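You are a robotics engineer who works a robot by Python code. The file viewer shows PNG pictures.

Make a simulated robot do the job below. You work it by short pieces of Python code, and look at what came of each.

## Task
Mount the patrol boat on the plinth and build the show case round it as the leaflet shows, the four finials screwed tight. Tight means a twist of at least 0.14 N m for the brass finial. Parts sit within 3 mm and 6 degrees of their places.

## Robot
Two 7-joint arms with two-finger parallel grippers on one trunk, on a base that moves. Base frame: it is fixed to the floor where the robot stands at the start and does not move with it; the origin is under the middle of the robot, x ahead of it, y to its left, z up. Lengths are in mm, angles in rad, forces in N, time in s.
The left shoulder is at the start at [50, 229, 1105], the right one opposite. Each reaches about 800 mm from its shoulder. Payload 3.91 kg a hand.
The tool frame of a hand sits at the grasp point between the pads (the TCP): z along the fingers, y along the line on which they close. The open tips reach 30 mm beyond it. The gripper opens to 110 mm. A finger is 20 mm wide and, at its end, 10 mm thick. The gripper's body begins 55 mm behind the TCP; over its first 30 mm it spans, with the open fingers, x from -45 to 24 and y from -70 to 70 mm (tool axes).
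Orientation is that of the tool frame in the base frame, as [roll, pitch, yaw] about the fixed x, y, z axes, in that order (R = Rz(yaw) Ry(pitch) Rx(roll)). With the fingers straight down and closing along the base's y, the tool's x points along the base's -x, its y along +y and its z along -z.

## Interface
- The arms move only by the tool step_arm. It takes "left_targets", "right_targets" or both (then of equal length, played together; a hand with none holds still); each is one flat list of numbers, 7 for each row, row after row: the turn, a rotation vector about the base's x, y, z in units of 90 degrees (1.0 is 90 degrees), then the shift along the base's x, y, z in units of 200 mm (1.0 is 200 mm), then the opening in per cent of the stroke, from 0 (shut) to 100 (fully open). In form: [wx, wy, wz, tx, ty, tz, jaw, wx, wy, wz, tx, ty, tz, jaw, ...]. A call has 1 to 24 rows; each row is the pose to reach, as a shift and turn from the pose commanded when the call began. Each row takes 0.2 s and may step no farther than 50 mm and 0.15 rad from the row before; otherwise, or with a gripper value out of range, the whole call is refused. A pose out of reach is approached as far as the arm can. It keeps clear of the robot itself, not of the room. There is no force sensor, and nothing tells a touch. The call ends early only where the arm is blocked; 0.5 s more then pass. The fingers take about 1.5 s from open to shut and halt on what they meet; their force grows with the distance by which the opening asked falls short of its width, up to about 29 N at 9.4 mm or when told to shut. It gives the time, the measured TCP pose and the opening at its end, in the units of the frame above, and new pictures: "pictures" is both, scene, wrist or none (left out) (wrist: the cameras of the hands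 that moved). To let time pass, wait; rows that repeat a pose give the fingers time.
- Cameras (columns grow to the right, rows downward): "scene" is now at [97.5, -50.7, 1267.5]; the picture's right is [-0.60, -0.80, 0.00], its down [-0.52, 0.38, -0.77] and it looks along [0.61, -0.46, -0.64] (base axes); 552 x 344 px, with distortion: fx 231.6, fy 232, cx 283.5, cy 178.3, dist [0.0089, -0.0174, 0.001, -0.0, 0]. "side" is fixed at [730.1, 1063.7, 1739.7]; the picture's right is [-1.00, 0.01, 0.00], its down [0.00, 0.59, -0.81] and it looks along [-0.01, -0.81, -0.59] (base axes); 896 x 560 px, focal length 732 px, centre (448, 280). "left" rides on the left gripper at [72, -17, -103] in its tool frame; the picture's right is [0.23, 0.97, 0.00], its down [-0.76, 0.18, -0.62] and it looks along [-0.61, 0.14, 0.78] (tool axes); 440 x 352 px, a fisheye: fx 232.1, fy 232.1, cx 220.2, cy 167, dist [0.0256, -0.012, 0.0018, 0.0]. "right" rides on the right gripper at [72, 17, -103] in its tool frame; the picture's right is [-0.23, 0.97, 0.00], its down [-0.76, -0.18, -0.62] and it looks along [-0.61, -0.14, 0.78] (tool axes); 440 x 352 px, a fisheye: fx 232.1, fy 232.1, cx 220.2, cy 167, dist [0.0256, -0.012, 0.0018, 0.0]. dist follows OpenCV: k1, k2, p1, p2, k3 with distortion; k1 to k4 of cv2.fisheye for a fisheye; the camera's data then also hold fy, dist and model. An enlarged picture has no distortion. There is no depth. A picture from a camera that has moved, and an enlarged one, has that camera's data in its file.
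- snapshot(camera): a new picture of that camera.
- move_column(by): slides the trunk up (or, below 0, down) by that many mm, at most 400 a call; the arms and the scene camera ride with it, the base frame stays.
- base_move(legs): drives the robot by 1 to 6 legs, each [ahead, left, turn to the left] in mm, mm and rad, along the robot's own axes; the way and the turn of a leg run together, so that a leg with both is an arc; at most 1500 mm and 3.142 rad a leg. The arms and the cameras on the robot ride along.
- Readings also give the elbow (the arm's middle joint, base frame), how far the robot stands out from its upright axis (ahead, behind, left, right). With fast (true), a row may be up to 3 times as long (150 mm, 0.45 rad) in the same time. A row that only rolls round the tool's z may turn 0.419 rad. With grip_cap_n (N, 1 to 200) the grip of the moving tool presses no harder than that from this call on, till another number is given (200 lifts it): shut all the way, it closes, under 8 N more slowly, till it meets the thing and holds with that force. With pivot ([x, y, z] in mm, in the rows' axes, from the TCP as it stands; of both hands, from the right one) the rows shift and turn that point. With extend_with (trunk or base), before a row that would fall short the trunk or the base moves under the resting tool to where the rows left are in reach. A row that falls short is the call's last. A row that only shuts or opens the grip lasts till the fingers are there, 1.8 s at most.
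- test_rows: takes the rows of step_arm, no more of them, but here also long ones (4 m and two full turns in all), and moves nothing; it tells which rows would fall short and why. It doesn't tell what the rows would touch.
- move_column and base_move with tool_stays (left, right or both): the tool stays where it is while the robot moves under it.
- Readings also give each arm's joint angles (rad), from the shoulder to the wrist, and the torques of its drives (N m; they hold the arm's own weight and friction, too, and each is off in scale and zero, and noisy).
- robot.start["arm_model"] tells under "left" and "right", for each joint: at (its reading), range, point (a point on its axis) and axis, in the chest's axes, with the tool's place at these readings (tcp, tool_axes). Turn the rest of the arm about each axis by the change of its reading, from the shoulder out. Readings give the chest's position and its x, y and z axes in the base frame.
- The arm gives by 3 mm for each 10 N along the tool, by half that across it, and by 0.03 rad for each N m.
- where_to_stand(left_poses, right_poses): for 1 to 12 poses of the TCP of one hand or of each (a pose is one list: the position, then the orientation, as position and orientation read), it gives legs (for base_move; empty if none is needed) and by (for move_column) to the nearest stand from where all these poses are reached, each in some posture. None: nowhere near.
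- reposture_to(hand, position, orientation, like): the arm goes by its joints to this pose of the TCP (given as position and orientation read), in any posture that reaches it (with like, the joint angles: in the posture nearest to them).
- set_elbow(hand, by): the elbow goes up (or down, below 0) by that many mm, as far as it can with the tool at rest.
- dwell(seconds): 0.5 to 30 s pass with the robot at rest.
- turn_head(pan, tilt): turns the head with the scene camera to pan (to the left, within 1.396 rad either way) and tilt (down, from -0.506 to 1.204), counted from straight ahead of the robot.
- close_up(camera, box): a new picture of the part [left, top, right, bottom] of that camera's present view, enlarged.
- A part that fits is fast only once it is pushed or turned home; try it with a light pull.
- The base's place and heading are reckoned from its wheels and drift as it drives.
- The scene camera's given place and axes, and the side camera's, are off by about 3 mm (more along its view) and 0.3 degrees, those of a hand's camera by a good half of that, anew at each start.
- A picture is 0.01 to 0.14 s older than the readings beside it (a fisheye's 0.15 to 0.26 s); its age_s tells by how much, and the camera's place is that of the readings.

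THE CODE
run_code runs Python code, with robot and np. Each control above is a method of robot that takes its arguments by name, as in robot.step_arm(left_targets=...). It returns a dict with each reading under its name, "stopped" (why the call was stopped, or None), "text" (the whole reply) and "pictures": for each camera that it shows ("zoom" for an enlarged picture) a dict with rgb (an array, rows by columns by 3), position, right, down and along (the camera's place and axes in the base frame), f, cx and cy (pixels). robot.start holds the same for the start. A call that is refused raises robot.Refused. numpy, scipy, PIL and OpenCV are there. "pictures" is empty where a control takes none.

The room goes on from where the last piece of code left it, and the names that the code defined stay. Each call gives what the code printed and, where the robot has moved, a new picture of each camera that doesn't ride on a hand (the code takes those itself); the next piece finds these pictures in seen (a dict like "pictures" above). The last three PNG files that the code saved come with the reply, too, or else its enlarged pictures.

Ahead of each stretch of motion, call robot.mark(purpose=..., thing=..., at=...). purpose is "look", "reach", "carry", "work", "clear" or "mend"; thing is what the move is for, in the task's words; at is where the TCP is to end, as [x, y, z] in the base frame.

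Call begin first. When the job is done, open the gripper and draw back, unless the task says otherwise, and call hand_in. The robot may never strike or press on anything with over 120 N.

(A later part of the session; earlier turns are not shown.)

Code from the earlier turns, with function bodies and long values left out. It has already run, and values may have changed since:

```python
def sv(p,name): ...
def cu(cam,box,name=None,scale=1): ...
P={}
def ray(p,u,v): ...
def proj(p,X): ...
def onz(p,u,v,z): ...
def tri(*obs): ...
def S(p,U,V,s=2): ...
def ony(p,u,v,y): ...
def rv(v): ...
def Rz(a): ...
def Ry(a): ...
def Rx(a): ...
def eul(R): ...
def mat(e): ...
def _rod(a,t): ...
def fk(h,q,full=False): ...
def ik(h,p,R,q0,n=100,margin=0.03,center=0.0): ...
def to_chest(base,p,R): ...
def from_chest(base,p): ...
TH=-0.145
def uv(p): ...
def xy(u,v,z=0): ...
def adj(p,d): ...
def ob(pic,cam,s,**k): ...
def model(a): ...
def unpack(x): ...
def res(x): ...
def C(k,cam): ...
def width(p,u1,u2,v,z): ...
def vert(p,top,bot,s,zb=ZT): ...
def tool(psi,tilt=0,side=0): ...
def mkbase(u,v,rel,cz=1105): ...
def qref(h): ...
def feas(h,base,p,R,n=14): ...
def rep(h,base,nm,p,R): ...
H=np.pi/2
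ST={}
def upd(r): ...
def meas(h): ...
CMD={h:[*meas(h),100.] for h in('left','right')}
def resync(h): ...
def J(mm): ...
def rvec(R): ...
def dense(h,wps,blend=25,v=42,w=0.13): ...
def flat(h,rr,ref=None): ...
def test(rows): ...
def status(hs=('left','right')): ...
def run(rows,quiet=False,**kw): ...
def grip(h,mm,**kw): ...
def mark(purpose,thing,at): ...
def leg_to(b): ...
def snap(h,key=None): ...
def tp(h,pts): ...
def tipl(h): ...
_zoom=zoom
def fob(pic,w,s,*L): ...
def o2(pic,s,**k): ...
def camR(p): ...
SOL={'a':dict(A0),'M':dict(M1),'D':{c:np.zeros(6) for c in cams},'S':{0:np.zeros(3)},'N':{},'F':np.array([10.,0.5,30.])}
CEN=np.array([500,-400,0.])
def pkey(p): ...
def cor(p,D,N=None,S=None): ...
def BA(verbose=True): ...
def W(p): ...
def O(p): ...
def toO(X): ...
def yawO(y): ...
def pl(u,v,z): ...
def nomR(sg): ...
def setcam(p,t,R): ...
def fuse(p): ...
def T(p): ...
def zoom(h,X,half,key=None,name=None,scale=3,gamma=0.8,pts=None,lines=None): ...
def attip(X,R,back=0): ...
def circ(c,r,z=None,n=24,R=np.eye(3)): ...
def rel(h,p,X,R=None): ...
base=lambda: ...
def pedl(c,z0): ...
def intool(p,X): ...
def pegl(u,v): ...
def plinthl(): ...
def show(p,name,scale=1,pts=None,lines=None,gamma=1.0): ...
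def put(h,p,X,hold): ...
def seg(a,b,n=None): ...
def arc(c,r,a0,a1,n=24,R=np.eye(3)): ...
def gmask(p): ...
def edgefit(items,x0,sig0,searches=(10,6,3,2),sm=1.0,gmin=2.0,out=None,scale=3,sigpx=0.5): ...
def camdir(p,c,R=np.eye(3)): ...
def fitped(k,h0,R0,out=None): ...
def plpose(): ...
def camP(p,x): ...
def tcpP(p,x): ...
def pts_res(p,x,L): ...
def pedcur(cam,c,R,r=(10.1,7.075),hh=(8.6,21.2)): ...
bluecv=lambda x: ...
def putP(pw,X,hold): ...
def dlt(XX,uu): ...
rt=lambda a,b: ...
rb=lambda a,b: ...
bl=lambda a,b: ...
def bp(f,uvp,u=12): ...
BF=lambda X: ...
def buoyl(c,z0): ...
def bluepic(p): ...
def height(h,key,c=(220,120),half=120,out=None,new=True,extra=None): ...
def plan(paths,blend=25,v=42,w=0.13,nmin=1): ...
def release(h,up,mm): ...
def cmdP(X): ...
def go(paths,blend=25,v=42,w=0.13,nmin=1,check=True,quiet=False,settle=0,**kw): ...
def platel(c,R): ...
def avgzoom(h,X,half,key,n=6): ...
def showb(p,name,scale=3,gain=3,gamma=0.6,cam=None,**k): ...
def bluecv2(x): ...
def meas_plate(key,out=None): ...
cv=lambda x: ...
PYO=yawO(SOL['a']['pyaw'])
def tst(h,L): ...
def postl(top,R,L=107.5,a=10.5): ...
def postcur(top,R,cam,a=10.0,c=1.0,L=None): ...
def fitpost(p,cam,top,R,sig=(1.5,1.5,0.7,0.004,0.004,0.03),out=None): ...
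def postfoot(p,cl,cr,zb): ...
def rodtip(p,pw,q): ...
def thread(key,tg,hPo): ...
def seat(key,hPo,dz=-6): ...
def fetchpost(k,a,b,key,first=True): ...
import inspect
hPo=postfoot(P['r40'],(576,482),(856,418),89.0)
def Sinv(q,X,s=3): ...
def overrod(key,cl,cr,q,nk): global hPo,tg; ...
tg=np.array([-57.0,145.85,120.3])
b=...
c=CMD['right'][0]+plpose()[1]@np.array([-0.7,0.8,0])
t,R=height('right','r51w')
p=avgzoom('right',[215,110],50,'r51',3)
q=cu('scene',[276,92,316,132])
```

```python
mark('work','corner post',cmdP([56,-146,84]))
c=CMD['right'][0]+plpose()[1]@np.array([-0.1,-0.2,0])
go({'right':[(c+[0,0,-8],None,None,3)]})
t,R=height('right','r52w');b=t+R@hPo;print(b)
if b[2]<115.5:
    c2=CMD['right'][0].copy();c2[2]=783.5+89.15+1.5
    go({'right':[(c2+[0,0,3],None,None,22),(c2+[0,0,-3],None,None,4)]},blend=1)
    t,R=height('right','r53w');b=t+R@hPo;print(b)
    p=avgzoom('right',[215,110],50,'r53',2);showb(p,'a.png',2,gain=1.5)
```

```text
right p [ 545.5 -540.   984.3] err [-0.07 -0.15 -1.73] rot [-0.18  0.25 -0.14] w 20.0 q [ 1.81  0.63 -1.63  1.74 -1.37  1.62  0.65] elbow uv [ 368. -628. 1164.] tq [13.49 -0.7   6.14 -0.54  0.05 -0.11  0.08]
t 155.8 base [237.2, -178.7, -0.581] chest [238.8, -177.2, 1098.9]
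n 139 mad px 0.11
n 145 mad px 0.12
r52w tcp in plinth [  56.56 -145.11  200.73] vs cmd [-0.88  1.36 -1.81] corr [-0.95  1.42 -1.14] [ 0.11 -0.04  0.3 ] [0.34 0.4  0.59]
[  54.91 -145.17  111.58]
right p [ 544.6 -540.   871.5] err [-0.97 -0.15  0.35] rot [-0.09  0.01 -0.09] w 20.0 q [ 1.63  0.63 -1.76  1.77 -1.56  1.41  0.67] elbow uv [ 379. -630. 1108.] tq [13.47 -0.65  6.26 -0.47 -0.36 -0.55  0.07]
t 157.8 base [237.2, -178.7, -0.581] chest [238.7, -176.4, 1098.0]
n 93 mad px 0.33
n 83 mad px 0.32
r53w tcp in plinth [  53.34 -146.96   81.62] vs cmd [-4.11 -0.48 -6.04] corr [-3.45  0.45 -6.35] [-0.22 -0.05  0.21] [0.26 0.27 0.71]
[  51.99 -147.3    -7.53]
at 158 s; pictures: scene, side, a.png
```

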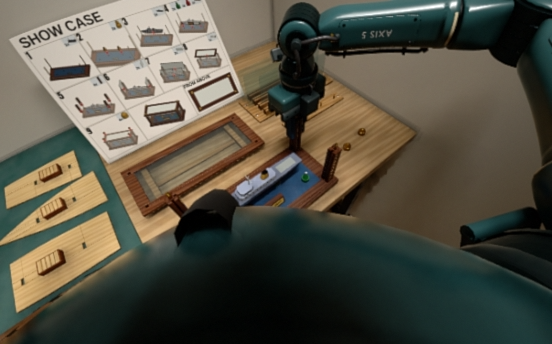

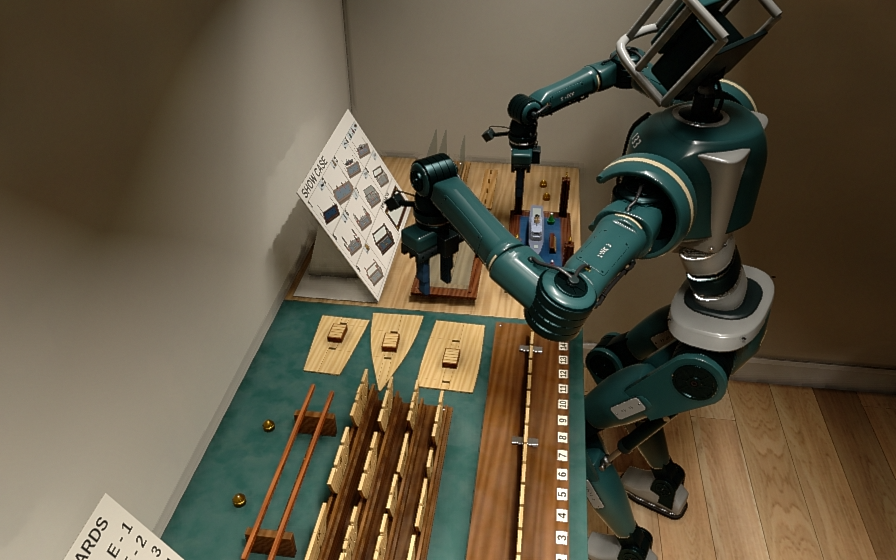

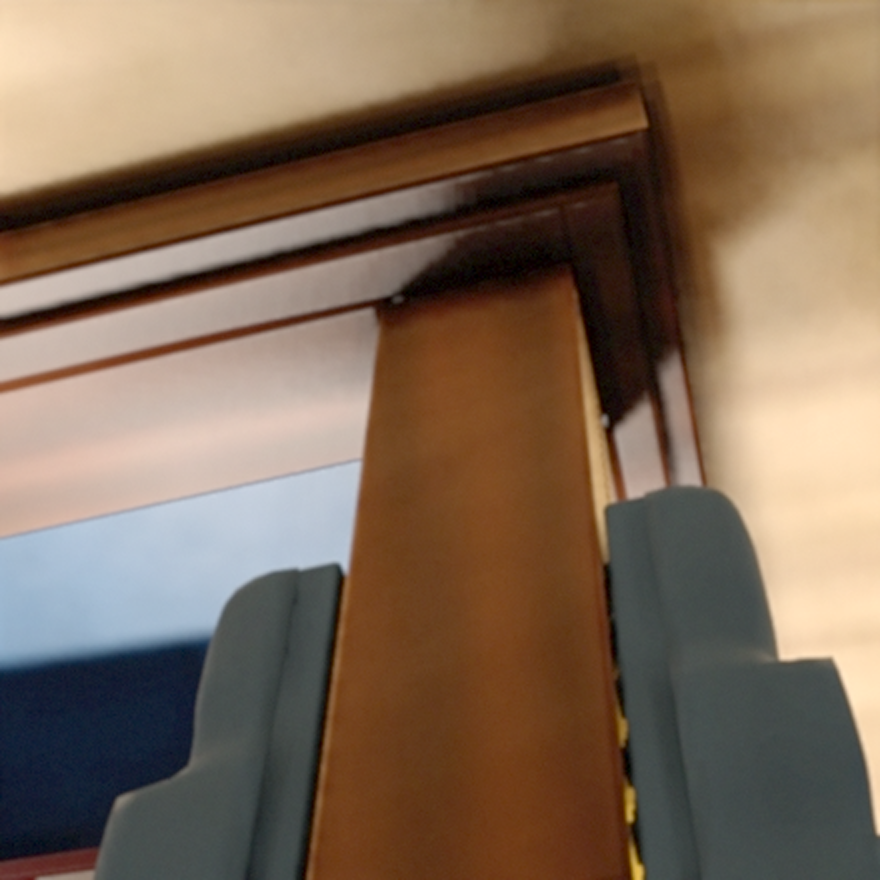

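```python
go({'right':[(CMD['right'][0]+[0,0,-6.5],None,None,2.5)]})
p=avgzoom('right',[215,110],50,'r54',2);showb(p,'a.png',2,gain=1.5)
q=cu('scene',[270,120,350,190]);show(q,'b.png',2)
```

```text
right p [ 546.4 -540.4  867.6] err [ 0.83 -0.55  2.95] rot [-0.1  -0.1  -0.09] w 20.0 q [ 1.62  0.62 -1.76  1.76 -1.56  1.41  0.67] elbow uv [ 377. -629. 1108.] tq [11.16 -1.55  4.71 -0.99 -0.61 -0.65  0.06]
t 158.8 base [237.2, -178.7, -0.581] chest [238.4, -176.1, 1098.2]
at 159 s; pictures: scene, side, a.png, b.png
```

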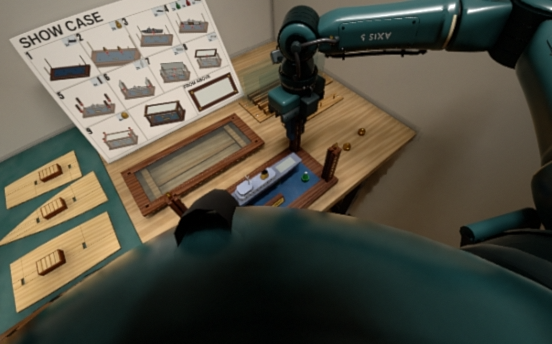

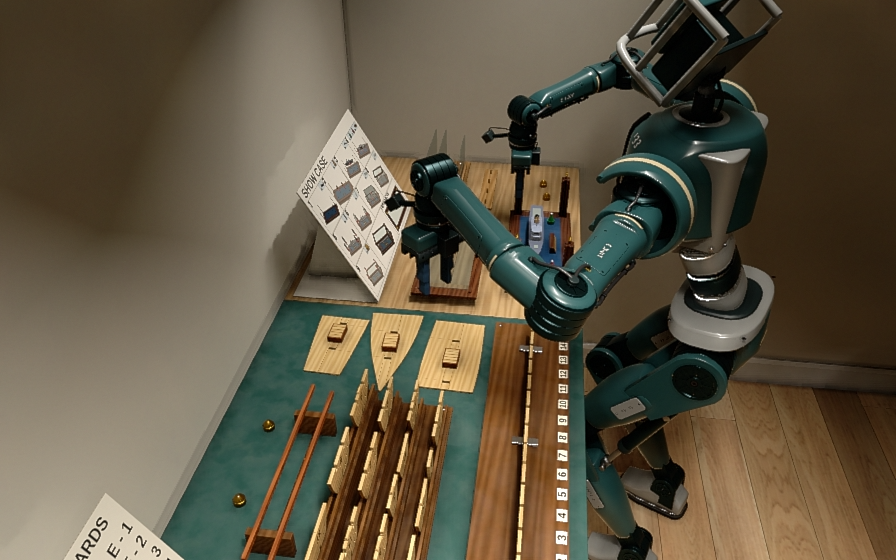

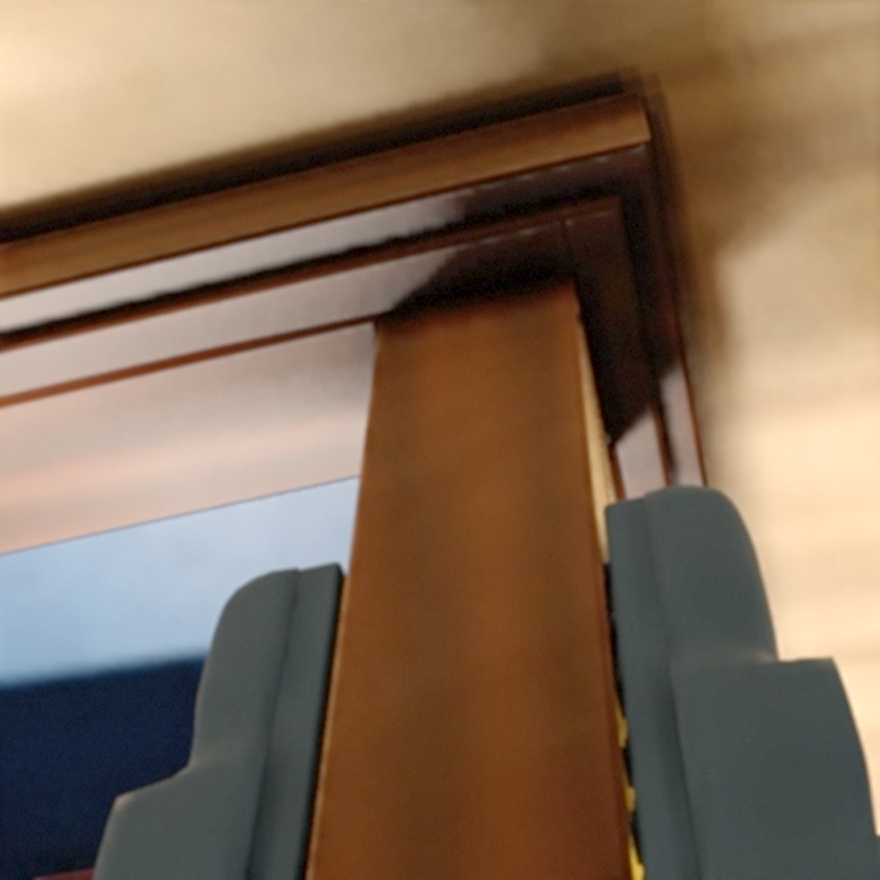

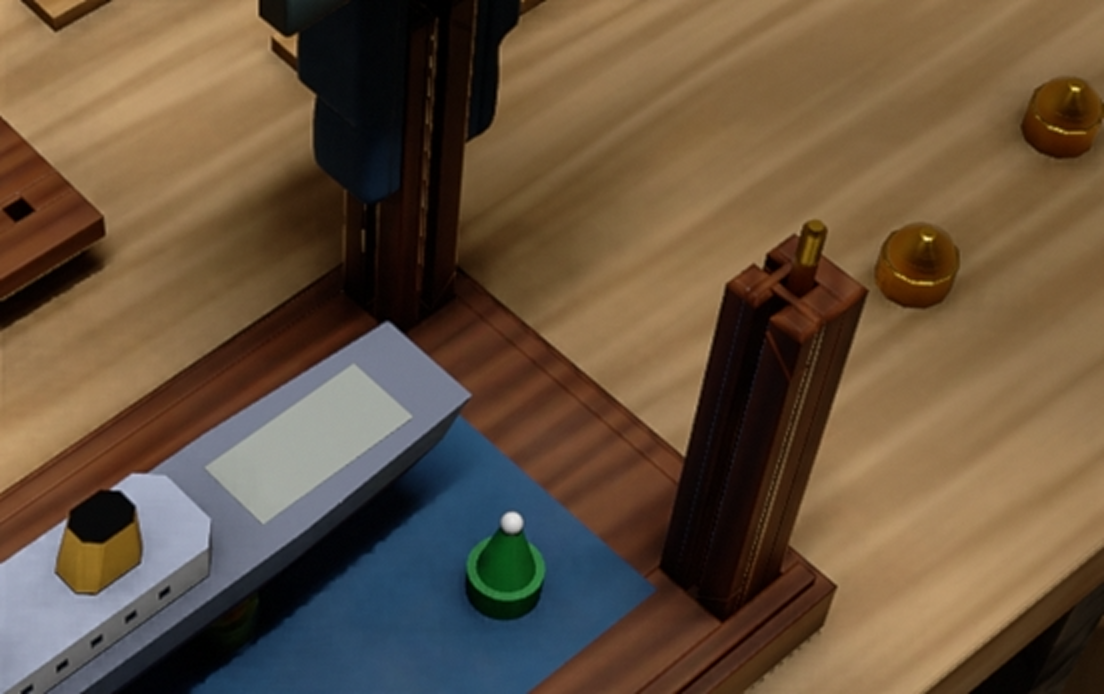

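```python
print({k:v for k,v in ST.items() if k not in('pictures',)})
print(SOL['S'],SOL['a'],{k:uv(v).round(1) for k,v in SOL['M'].items()})
print(list(P.keys()))
```

```text
{'stopped': None, 'time_s': 158.8, 'left_position': [751.2, 23.7, 997.6], 'left_orientation': [-3.14, -0.001, -0.844], 'left_width': 39.4, 'left_joint angles': [1.597, 1.646, -1.286, 2.021, -1.435, 1.852, 0.133], 'left_joint torques': [4.34, 0.48, 6.0, 0.2, -0.02, 0.05, 0.07], 'left_elbow': [577.1, 248.7, 1102.7], 'right_position': [546.4, -540.4, 867.6], 'right_orientation': [3.14, -0.002, -0.118], 'right_width': 20.0, 'right_joint angles': [1.62, 0.625, -1.761, 1.765, -1.564, 1.407, 0.67], 'right_joint torques': [11.16, -1.55, 4.71, -0.99, -0.61, -0.65, 0.06], 'right_elbow': [282.2, -677.0, 1108.1], 'trunk travel left (down, up)': [-321.0, 182.0], 'robot x, y, heading': [237.2, -178.7, -0.581], 'stands out': [553.0, 295.0, 598.0, 459.0], 'chest position': [238.4, -176.1, 1098.2], 'chest axes': [[0.8348, -0.5505, 0.0009], [0.5505, 0.8348, 0.0], [-0.0008, 0.0005, 1.0]], 'head pan, tilt': [-0.25, 0.998], 'arm_model': {'left': {'at': [1.77814, 0.20909, -1.48458, 1.60186, -1.3624, 1.6914, -1.72753], 'range': [[-1.15192, 2.96706], [-0.40143, 2.56563], [-2.56563, 2.56563], [0.03491, 2.51327], [-2.86234, 2.86234], [-2.00713, 2.00713], [-3.00197, 3.00197]], 'point': [[50.0, 164.6, 0.0], [50.0, 229.0, 0.0], [139.0, 248.3, 18.7], [350.4, 273.8, 65.0], [384.6, 183.3, 80.7], [416.2, -16.8, 105.2], [416.1, -16.8, 50.2]], 'axis': [[0.0, -1.0, 0.0], [-0.2059, 0.0, 0.9786], [-0.9573, -0.2075, -0.2014], [0.2226, -0.0842, -0.9713], [-0.1549, 0.9806, -0.1205], [0.9878, 0.156, -0.0002], [0.0001, 0.0002, 1.0]], 'slides': [False, False, False, False, False, False, False], 'tcp': [416.1, -16.8, -84.8], 'tool_axes': [[-1.0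, 0.0001, 0.0001], [0.0001, 1.0, -0.0002], [-0.0001, -0.0002, -1.0]]}, 'right': {'at': [0.65921, 1.67045, -0.15673, 1.92335, -1.30202, 2.00992, -2.76949], 'range': [[-1.15192, 2.96706], [-0.40143, 2.56563], [-2.56563, 2.56563], [0.03491, 2.51327], [-2.86234, 2.86234], [-2.00713, 2.00713], [-3.00197, 3.00197]], 'point': [[50.0, -164.6, 0.0], [50.0, -229.0, 0.0], [44.3, -321.5, 7.3], [48.6, -537.8, 34.0], [134.5, -525.0, 79.7], [306.5, -457.8, 166.4], [306.5, -457.8, 111.4]], 'axis': [[0.0, -1.0, 0.0], [-0.7905, 0.0, -0.6124], [-0.0609, -0.995, 0.0786], [-0.4785, 0.0983, 0.8726], [0.8431, 0.329, 0.4253], [-0.3636, 0.9316, 0.0], [0.0001, 0.0001, -1.0]], 'slides': [False, False, False, False, False, False, False], 'tcp': [306.5, -457.8, -23.6], 'tool_axes': [[-1.0, 0.0, -0.0001], [0.0, 1.0, 0.0001], [0.0001, 0.0001, -1.0]]}}, "left joints allow a turn about the tool's z of": [3.142, -2.793], "right joints allow a turn about the tool's z of": [2.269, -3.665]}
{0: array([0., 0., 0.]), 1: array([ 0.76, -0.52,  0.01])} {'px': np.float64(506.209575224421), 'py': np.float64(-388.17253629392206), 'pz': np.float64(783.4875615908549), 'pyaw': np.float64(-0.10887427455721442), 'ra': np.float64(56.05651216137163), 'rb': np.float64(146.01840862083512), 'rh': np.float64(120.30876005430532), 'rd': np.float64(4.0773170877315374), 'ba': np.float64(49.69803736351806), 'bb': np.float64(130.80352536737902), 'pgu': np.float64(11.831805846512083), 'pgv': np.float64(48.057109721518295), 'pgh': np.float64(4.836544109692369), 'bu': np.float64(-25.920409710518793), 'bv': np.float64(103.85668820248202), 'ca': np.float64(75.40161056176491), 'cb': np.float64(165.62997403952858), 'ct': np.float64(-4.361506446865733), 'cbz': np.float64(-21.365287775644273), 'lx': np.float64(714.2503183742949), 'ly': np.float64(-356.00955863739307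), 'lz': np.float64(783.378456103274), 'lyaw': np.float64(-0.13800502188076424), 'la': np.float64(71.71810409959863), 'lb': np.float64(161.31351935476224), 'lt': np.float64(7.869350747167163)} {'rodFL_top': array([ 495.7, -167.1,  903.8]), 'rodFL_bot': array([ 495.7, -167.1,  779.4]), 'blueFL': array([ 502.6, -182. ,  783.5]), 'cornerFL_top': array([ 475.7, -148.2,  779.1]), 'cornerFL_bot': array([ 475.7, -148.2,  762.1]), 'lidholeFL': array([ 701.1, -103.4,  783.4]), 'lidFL': array([685.4, -88.3, 783.4]), 'lidFL_bot': array([685.4, -88.3, 775.5]), 'rodFR_top': array([ 506.2, -458.9,  903.8]), 'rodFR_bot': array([ 506.2, -458.9,  779.4]), 'blueFR': array([ 512. , -443.5,  783.5]), 'cornerFR_top': array([ 487.6, -479.2,  779.1]), 'cornerFR_bot': array([ 487.6, -479.2,  762.1]), 'lidholeFR': array([ 703.2, -395.5,  783.4]), 'lidFR': array([ 687.6, -410.9,  783.4]), 'lidFR_bot': array([ 687.6, -410.9,  775.5]), 'rodBL_top': array([ 607.7, -163. ,  903.8]), 'rodBL_bot': array([ 607.7, -163. ,  779.4]), 'blueBL': array([ 601.9, -178.4,  783.5]), 'cornerBL_top': array([ 626.4, -142.7,  779.1]), 'cornerBL_bot': array([ 626.4, -142.7,  762.1]), 'lidholeBL': array([ 813.2, -102.7,  783.4]), 'lidBL': array([828.8, -87.3, 783.4]), 'lidBL_bot': array([828.8, -87.3, 775.5]), 'rodBR_top': array([ 618.3, -454.9,  903.8]), 'rodBR_bot': array([ 618.3, -454.9,  779.4]), 'blueBR': array([ 611.4, -439.9,  783.5]), 'cornerBR_top': array([ 638.3, -473.8,  779.1]), 'cornerBR_bot': array([ 638.3, -473.8,  762.1]), 'lidholeBR': array([ 815.3, -394.7,  783.4]), 'lidBR': array([ 831. , -409.9,  783.4]), 'lidBR_bot': array([ 831. , -409.9,  775.5]), 'pegL_top': array([ 567.1, -262.5,  788.3]), 'buoyL': array([ 527.3, -208.1,  788.3]), 'pegR_top': array([ 570.5, -358.6,  788.3]), 'buoyR': array([ 534.8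, -415.7,  788.3]), 'red_top': array([ 492.3, -527. ,  786.6]), 'ped_top': array([ 559.5, -533. ,  787. ]), 'fin1top': array([ 549.5, -577.5,  779.2]), 'green_top': array([ 495. , -672. ,  786.6]), 'bow': array([ 655.5, -519.1,  780.9]), 'sternF': array([ 607.4, -743.5,  781.3]), 'post1': array([ 707.8, -524.1,  874. ]), 'post2': array([ 708.5, -580.4,  873.8]), 'post3': array([ 708.7, -635.4,  874.5]), 'post4': array([ 709. , -691.7,  873.9]), 'sternB': array([ 634.2, -747.2,  781.1]), 'mast': array([ 640.1, -618. ,  827.2]), 'funnel': array([ 634.1, -654.8,  806.2]), 'fin2top': array([ 560.3, -649.2,  778.9]), 'ped2': array([914. , 238.1, 785.4]), 'finA': array([1011.3,  312. ,  778. ]), 'finB': array([1004.3,  470.8,  777.5]), 'bat1': array([905.8, 259.9, 813.8]), 'bat2': array([943.7, 248.4, 814. ]), 'b6r': array([841.8, 250.7, 866.2]), 'b5r': array([797.6, 249.9, 853.6])}
['sc1', 'sd1', 'lid_sd', 'lid_sc', 'post_sc', 'rob', 'wall', 'rob2', 'r0a', 'r0b', 'l0a', 'sd2', 'pan_sd', 'pan_sc', 'far_sd', 'gl', 'gr', 'far_sc', 'far_sd2', 'r1a', 'l1a', 'r1b', 'l2', 'r2', 'far_sd3', 'far_sd4', 'l3', 'r3', 'l4', 'r4', 'r5', 'r5w', 'r6', 'r6w', 'r6p', 'r7', 'r7w', 'r7rib', 'l5', 'l5w', 'r8', 'l6', 'l6w', 'r9', 'r10', 'lf3', 'lf5', 'lf4', 'r11w', 'r11', 'r12w', 'r13w', 'sdB', 'r14', 'r15', 'r16', 'r16w', 'r17w', 'r18w', 'r18', 'r19', 'r19p', 'r19f', 'r20', 'r21', 'r21w', 'r22w', 'r22', 'sdG', 'scG', 'r23', 'r23w', 'r24', 'r24w', 'r24w2', 'r25w', 'r25', 'r26w', 'r27w', 'r28w', 'r28', 'r29', 'r29b', 'r30', 'r31w', 'r31', 'r32w', 'r33w', 'r34w', 'r34', 'r35', 'r36', 'r37', 'r37w', 'r38w', 'r38', 'r38wa', 'r38wb', 'r39w', 'r39', 'r40g', 'r40', 'r40w', 'r41w', 'r41', 'r41wa', 'r41wb', 'r42', 'r42w', 'r43', 'r44g', 'r44', 'r44w', 'r45w', 'r45', 'r45wa', 'r45wb', 'r46', 'r47w', 'r47', 'r48g',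 'r48', 'r48w', 'r49w', 'r49', 'r49wa', 'r50', 'r50w', 'r51w', 'r51', 'r52w', 'r53w', 'r53', 'r54']
at 159 s; pictures: none, as the robot has not moved
```

```python
RY=yawO(TH+0.009);PYO_=yawO(SOL['a']['pyaw']);print(RY,PYO,PYO_)
def poses(ts=0.0,off=60,tl=0.0):
    L=[]
    Rp=tool(RY+H,ts);Rl=tool(RY+H,tl)
    for z in (864,900):
        L+=[('right','S1 %d'%z,xy(785,-664,z),Rp),('right','S2',xy(813,-545,z),Rp),('right','L1',xy(841,-604+off,z),Rl),('right','L2',xy(868,-604+off,z),Rl)]
    L+=[('right','L2 hi',xy(868,-604+off,975),Rl)]
    for z in (98,228):
        L+=[('right','endR %d'%z,cmdP([0,-146,z]),tool(PYO,ts)),('right','endL',cmdP([0,146,z]),tool(PYO,ts)),('right','front',cmdP([-56,off,z]),tool(PYO+H,tl)),('right','back',cmdP([56,off,z]),tool(PYO+H,tl))]
    for nm,c in (('lid',xy(769,-250,795)),('lidhi',xy(769,-250,940)),('case',cmdP([0,0,150]))):
        L+=[('right',nm,c+xy(0,-178,0),tool(TH+H,-0.45)),('left',nm,c+xy(0,178,0),tool(TH-H,-0.45))]
    return L
print(uv([SOL['a']['lx'],SOL['a']['ly'],0]))
for b in (mkbase(255,-160,0),):
    for h,nm,p_,R_ in poses(0.25,60,0): rep(h,b,nm,p_,R_)
```

```text
-0.1436285528179512 -0.11650282737516564 -0.11650282737516564
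[ 758.2  -249.07    0.  ]
right S1 864 d=534 margin 0.60 [ 1.61  0.99 -1.84  1.15 -1.7   1.4  -1.39] elbow v -640..-594 z 1029..1192
right S2 d=523 margin 0.54 [ 1.61  0.8  -1.83  1.22 -1.69  1.47 -1.12] elbow v -598..-557 z 1008..1187
right L1 d=560 margin 0.65 [ 1.64  0.73 -1.91  0.95 -1.35  1.36 -1.38] elbow v -585..-551 z 1026..1167
right L2 d=586 margin 0.59 [ 1.56  0.61 -1.8   0.71 -1.4   1.41 -1.49] elbow v -552..-537 z 1032..1114
right S1 900 d=532 margin 0.53 [ 1.69  1.   -1.84  1.16 -1.69  1.48 -1.4 ] elbow v -642..-614 z 1044..1187
right S2 d=520 margin 0.54 [ 1.76  0.79 -1.97  1.24 -1.58  1.47 -1.13] elbow v -602..-557 z 1036..1208
right L1 d=558 margin 0.59 [ 1.71  0.74 -1.93  0.97 -1.33  1.41 -1.37] elbow v -586..-552 z 1033..1187
right L2 d=584 margin 0.45 [ 1.53  0.63 -1.53  0.73 -1.61  1.56 -1.47] elbow v -555..-543 z 1053..1095
right L2 hi d=587 margin 0.48 [ 1.85  0.57 -2.07  0.7  -1.16  1.53 -1.52] elbow v -550..-522 z 1105..1198
right endR 98 d=312 margin 0.31 [-0.69  2.2   0.34  2.2  -1.19  1.12  0.76] elbow v -681..-635 z 998..1238
right endL d=373 margin 0.55 [ 1.59  0.3  -1.72  1.96 -1.36  1.42  1.6 ] elbow v -464..-441 z 962..1181
right front d=239 margin 0.04 [ 1.13  0.56 -1.34  2.47 -1.81  1.85  0.23] elbow v -544..-528 z 958..1136
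right back d=338 margin 0.41 [ 1.59  0.59 -1.7   2.1  -1.62  1.46 -0.09] elbow v -547..-521 z 959..1114
right endR 228 d=323 margin 0.35 [-0.35  2.15  0.45  2.16 -0.92  1.49  0.7 ] elbow v -678..-565 z 1115..1351
right endL d=382 margin 0.59 [ 2.07  0.29 -1.77  1.92 -0.88  1.39  1.47] elbow v -463..-435 z 1067..1295
right front d=256 margin 0.10 [ 1.63  0.54 -1.2   2.41 -1.23  1.79  0.32] elbow v -549..-511 z 1078..1252
right back d=350 margin 0.38 [ 1.84  0.59 -1.53  2.06 -1.28  1.63 -0.12] elbow v -545..-523 z 1081..1177
right lid d=499 margin 0.84 [ 1.38  0.91 -1.73  1.36 -1.17  1.08 -1.29] elbow v -621..-567 z 918..1063
left lid d=488 margin 0.87 [ 1.36  0.57 -1.69  1.42 -1.38  0.98 -0.83] elbow v 164..221 z 901..1056
right lidhi d=480 margin 0.59 [ 1.51  0.97 -1.47  1.47 -1.21  1.41 -1.1 ] elbow v -634..-579 z 972..1243
left lidhi d=468 margin 0.81 [ 1.62  0.62 -1.62  1.53 -1.24  1.2  -0.73] elbow v 162..234 z 955..1117
right case d=310 margin 0.31 [ 0.38  1.86 -0.55  2.21 -0.99  1.11 -1.25] elbow v -699..-652 z 941..1194
left case d=278 margin 0.18 [ 1.81  0.67 -1.81  2.33 -1.53  0.93  0.08] elbow v 197..250 z 934..1161
at 159 s; pictures: none, as the robot has not moved
```

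```python
mark('clear','corner post',CMD['right'][0]+[0,0,110]);release('right',3.5,32)
c=CMD['right'][0]
go({'right':[(c+[0,0,80],None,J(30)),(c+xy(0,-40,125),tool(PYO+0.4),J(22))]},blend=20)
b2=mkbase(253,-160,0);leg=leg_to(b2);print(leg)
mark('reach','short pane',xy(785,-640,864))
r=upd(robot.base_move(legs=[leg]));print(r['stopped']);STAND=2;SOL['S'][2]=SOL['S'][1].copy()
r=upd(robot.turn_head(pan=-0.69,tilt=0.95))
resync('left');resync('right');status()
print(uv(CMD['right'][0]),uv(CMD['left'][0]))
p=snap('right');P['r55']=p;showb(p,'a.png',2,gain=1.3)
```

```text
right p [ 539.3 -578.8  992. ] err [-0.49  0.63 -1.15] rot [-0.03  0.23  0.14] w 22.5 q [ 1.8   0.69 -1.62  1.69 -1.38  1.65  0.13] elbow uv [ 356. -636. 1154.] tq [13.93 -0.96  6.37 -0.71  0.09 -0.01  0.09]
t 161.8 base [237.2, -178.7, -0.581] chest [239.7, -176.2, 1099.3]
[-3.6080478093916453, -18.81349376559148, 0.43599999999999994]
None
left p [603.3 211.1 997.9] err [0. 0. 0.] rot [0. 0. 0.] w 39.4 q [ 1.59  1.65 -1.29  2.02 -1.44  1.84  0.13] elbow uv [ 291.  382. 1105.] tq [ 4.65  0.46  6.07  0.26 -0.05  0.13  0.03]
right p [ 675.4 -421.4  993.5] err [0. 0. 0.] rot [0. 0. 0.] w 22.5 q [ 1.8   0.69 -1.62  1.69 -1.38  1.65  0.13] elbow uv [ 558. -562. 1155.] tq [13.89 -1.61  6.29 -0.61  0.1  -0.04  0.09]
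t 165.0 base [227.1, -191.4, -0.132] chest [229.5, -193.1, 1100.5]
[ 729.2  -319.39  993.5 ] [566.47 296.06 997.9 ]
at 165 s; pictures: scene, side, a.png
```

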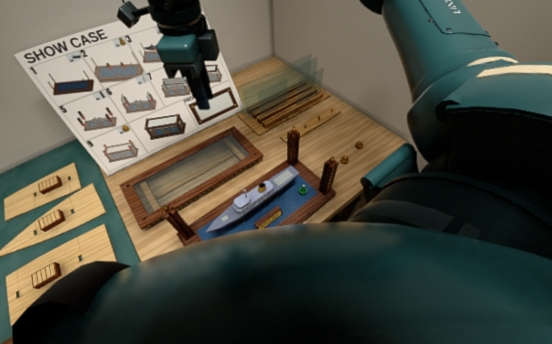

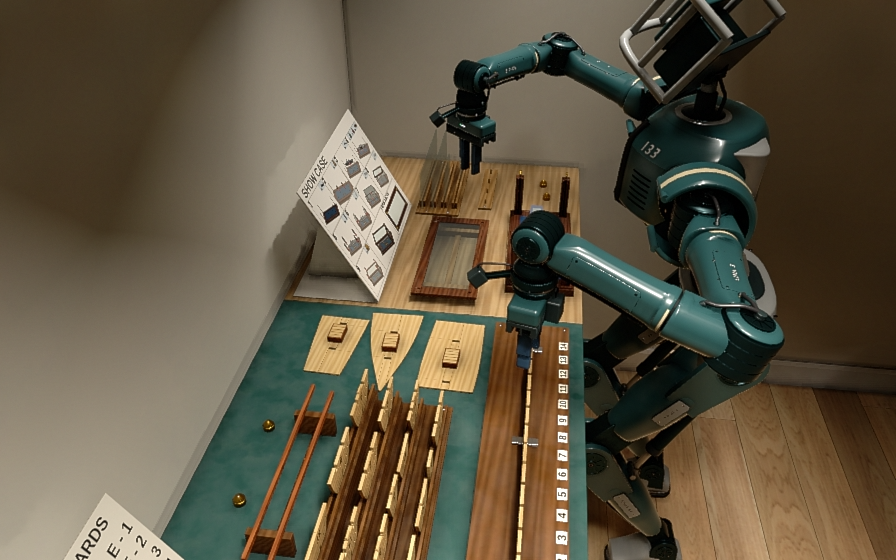

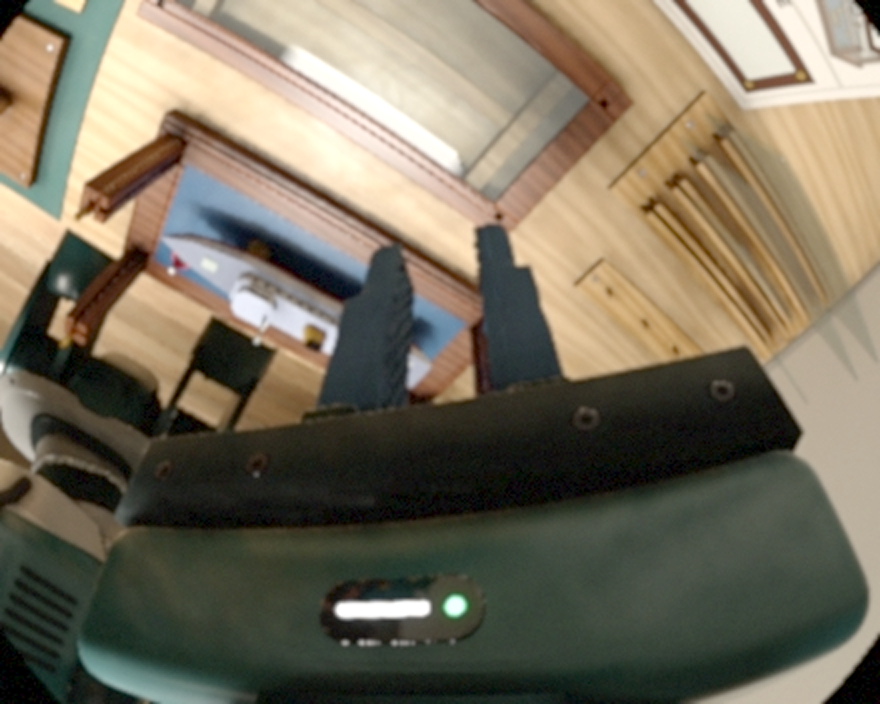

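```python
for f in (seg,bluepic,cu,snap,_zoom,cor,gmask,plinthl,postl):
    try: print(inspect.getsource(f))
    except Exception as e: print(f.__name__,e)
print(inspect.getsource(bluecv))
P['sc5']=cu('scene',[160,120,350,260]);P['sc5']['stand']=STAND
zoom('right',[170,90],110,'r55z')
def mp(X):
    a=SOL['a'];return np.array([a['px'],a['py'],a['pz']])+np.array(X,float)@Rz(a['pyaw']).T
def ml(X):
    a=SOL['a'];return np.array([a['lx'],a['ly'],a['lz']])+np.array(X,float)@Rz(a['lyaw']).T
def rect(a,b,z): return np.array([[-a,-b,z],[a,-b,z],[a,b,z],[-a,b,z],[-a,-b,z]],float)
Lm=[mp(rect(49.7,130.8,0)),ml(rect(71.7,161.3,0))]+[mp(rect(10,10,104)+[56*a,146*b,0]) for a in(1,-1) for b in (1,-1)]
show(W(P['sc5']),'a.png',1.5,lines=Lm,gamma=0.7);show(W(P['r55z']),'b.png',3,lines=Lm,gamma=0.7)
```

```text
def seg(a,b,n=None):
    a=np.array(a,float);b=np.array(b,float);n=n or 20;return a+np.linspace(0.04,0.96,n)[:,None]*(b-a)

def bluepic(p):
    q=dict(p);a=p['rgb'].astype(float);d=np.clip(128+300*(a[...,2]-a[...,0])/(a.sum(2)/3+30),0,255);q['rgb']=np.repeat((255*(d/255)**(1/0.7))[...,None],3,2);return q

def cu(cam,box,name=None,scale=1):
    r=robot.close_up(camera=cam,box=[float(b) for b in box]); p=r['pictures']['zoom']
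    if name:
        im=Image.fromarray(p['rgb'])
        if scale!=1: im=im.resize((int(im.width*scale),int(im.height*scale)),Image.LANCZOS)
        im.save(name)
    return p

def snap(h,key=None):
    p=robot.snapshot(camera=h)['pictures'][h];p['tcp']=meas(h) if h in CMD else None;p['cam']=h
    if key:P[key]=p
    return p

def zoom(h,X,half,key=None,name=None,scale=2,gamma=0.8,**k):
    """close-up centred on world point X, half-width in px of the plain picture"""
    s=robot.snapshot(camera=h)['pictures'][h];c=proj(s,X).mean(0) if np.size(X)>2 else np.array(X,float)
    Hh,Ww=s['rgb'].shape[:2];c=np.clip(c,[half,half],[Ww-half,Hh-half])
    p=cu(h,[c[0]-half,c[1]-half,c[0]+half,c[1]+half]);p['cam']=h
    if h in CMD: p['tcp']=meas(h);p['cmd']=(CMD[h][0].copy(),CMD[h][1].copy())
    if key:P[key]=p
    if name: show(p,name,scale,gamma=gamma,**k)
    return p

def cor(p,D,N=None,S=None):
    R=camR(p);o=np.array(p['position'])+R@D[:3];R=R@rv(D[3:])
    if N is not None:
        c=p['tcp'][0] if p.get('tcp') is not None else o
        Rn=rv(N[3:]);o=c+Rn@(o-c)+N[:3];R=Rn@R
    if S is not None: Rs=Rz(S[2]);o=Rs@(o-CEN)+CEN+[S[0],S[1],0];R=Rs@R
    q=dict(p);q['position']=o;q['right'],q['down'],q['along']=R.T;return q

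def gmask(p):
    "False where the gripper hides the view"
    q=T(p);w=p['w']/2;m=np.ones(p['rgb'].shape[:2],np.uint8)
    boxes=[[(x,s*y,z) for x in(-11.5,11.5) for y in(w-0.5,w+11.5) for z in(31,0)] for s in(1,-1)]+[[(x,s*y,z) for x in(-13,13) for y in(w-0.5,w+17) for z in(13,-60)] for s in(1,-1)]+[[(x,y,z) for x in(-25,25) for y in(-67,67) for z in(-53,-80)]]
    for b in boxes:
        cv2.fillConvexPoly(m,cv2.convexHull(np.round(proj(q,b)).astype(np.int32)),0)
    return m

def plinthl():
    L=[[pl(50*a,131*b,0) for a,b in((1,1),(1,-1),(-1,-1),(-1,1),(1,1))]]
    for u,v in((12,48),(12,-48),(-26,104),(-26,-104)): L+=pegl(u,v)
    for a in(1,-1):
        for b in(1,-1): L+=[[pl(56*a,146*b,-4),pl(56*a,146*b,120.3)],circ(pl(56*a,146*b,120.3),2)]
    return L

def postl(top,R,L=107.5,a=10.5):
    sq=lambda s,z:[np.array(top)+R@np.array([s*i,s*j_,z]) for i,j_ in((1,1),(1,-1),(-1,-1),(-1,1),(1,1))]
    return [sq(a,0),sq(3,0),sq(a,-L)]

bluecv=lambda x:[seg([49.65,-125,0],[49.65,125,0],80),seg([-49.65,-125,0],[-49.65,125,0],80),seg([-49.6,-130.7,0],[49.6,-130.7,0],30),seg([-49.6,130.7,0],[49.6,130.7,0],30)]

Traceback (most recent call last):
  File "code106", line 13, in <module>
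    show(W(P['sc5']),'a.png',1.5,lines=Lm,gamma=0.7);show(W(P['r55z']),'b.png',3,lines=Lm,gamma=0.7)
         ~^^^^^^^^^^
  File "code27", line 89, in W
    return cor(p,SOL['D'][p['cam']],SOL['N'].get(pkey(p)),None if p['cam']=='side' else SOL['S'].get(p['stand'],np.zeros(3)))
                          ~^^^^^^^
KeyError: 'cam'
at 165 s; pictures: 638_zoom.png, 640_zoom.png
```

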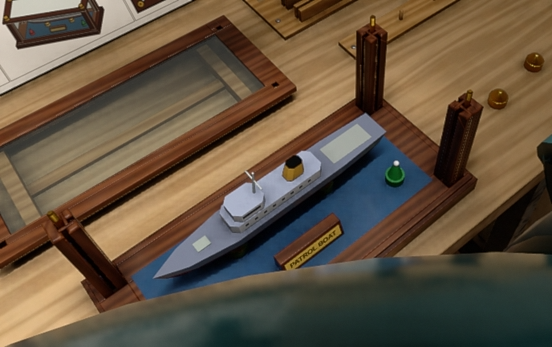

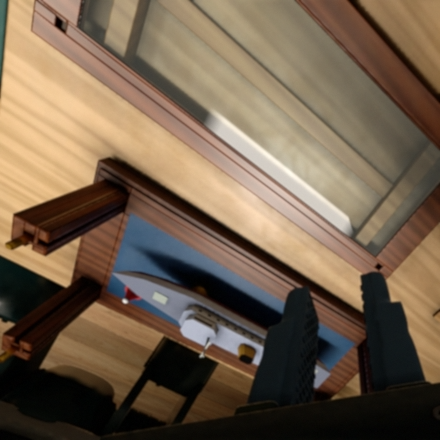

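```python
def scz(box,key):
    p=cu('scene',box);p['cam']='scene';p['stand']=STAND;P[key]=p;return p
scz([160,120,350,260],'sc5')
def segs(Rc,n=30): return [seg(a,b,n) for a,b in zip(Rc[:-1],Rc[1:])]
def restand(keys,curves,out=None,searches=(14,8,4,2)):
    x0=SOL['S'][STAND].copy();res=[]
    for i,k in enumerate(keys):
        p=P[k];cf=lambda x,p=p:cor(p,SOL['D'][p['cam']],None,x)
        x,sd=edgefit([(bluepic(p),cf,lambda x:segs(mp(rect(49.7,130.8,0))),p['cam']!='scene')],x0,[5,5,.02],searches=searches[:2],gmin=8)
        x,sd=edgefit([(p,cf,lambda x:curves,p['cam']!='scene')],x,[5,5,.02],searches=searches[2:],out=[out[i]] if out else None,scale=2)
        print(k,x[:2],'%.4f'%x[2],sd);res.append(x)
    return res
cv_=segs(mp(rect(49.7,130.8,0)))+segs(ml(rect(71.7,161.3,0)))
rs=restand(['sc5','r55z'],cv_,out=['a.png','b.png']);print(CEN,SOL['S'])
```

```text
n 86 mad px 0.76
n 152 mad px 0.35
sc5 [-1.02 -2.62] 0.0003 [0.11 0.11 0.  ]
n 94 mad px 0.27
n 139 mad px 0.42
r55z [-1.6  -3.47] 0.0043 [0.1  0.08 0.  ]
[ 500. -400.    0.] {0: array([0., 0., 0.]), 1: array([ 0.76, -0.52,  0.01]), 2: array([ 0.76, -0.52,  0.01])}
at 165 s; pictures: a.png, b.png
```

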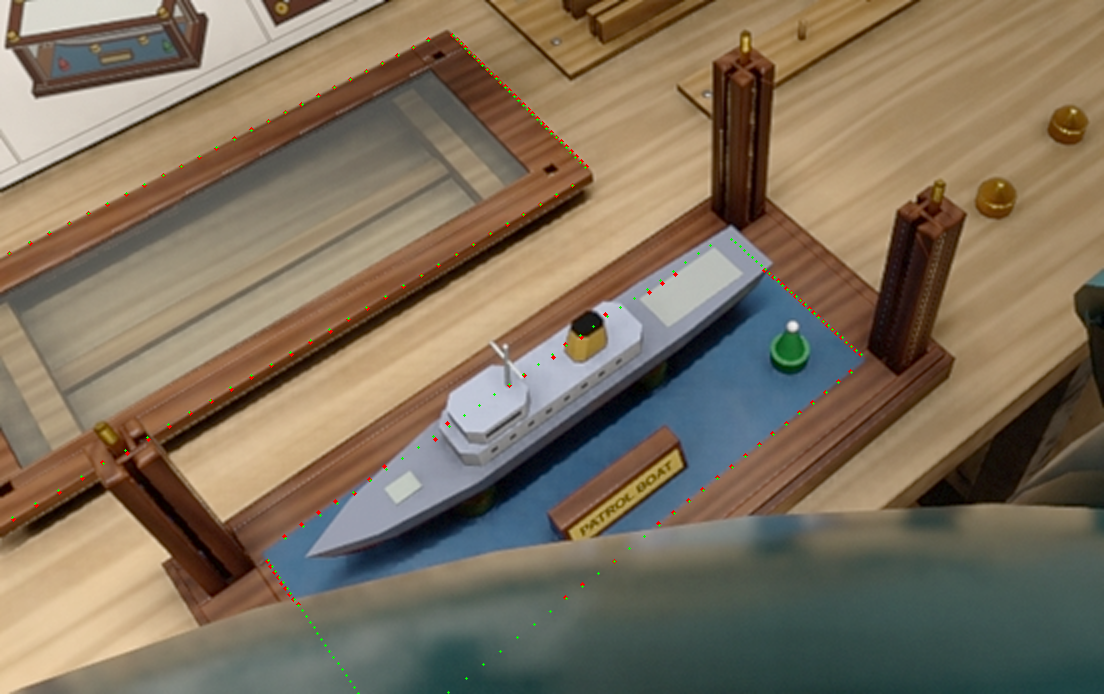

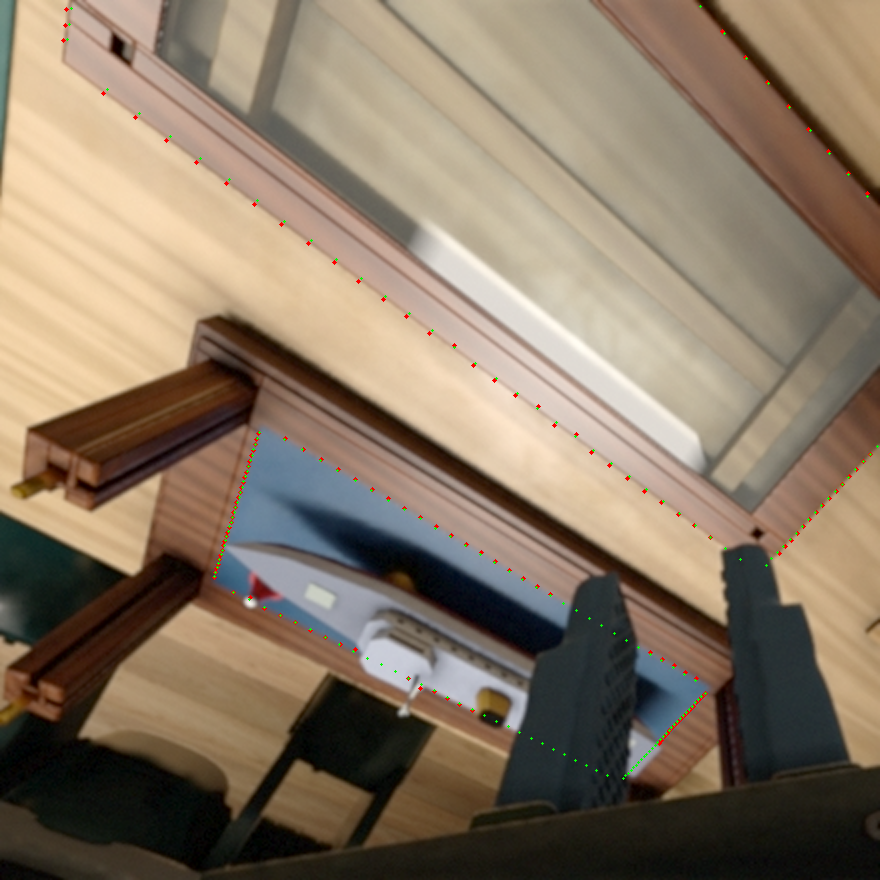

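```python
SOL['S'][2]=np.array([-1.4,-3.1,0.002])
PANE={'S1':(789,-611.5,-713),'S2':(817,-492.5,-593.5),'L1':(845,-462,-743),'L2':(872.5,-462,-743)}
def panel(n):
    u,a,b=PANE[n];f=lambda v,z:xy(u-0.009*(v+600),v,z);return np.array([f(a,766),f(a,869),f(b,869),f(b,766)])
scz([235,45,335,145],'sc6')
show(W(P['sc6']),'a.png',3,gamma=0.7);show(W(P['sc6']),'b.png',3,lines=[panel(n) for n in PANE],gamma=0.7)
```

```text
at 165 s; pictures: a.png, b.png
```

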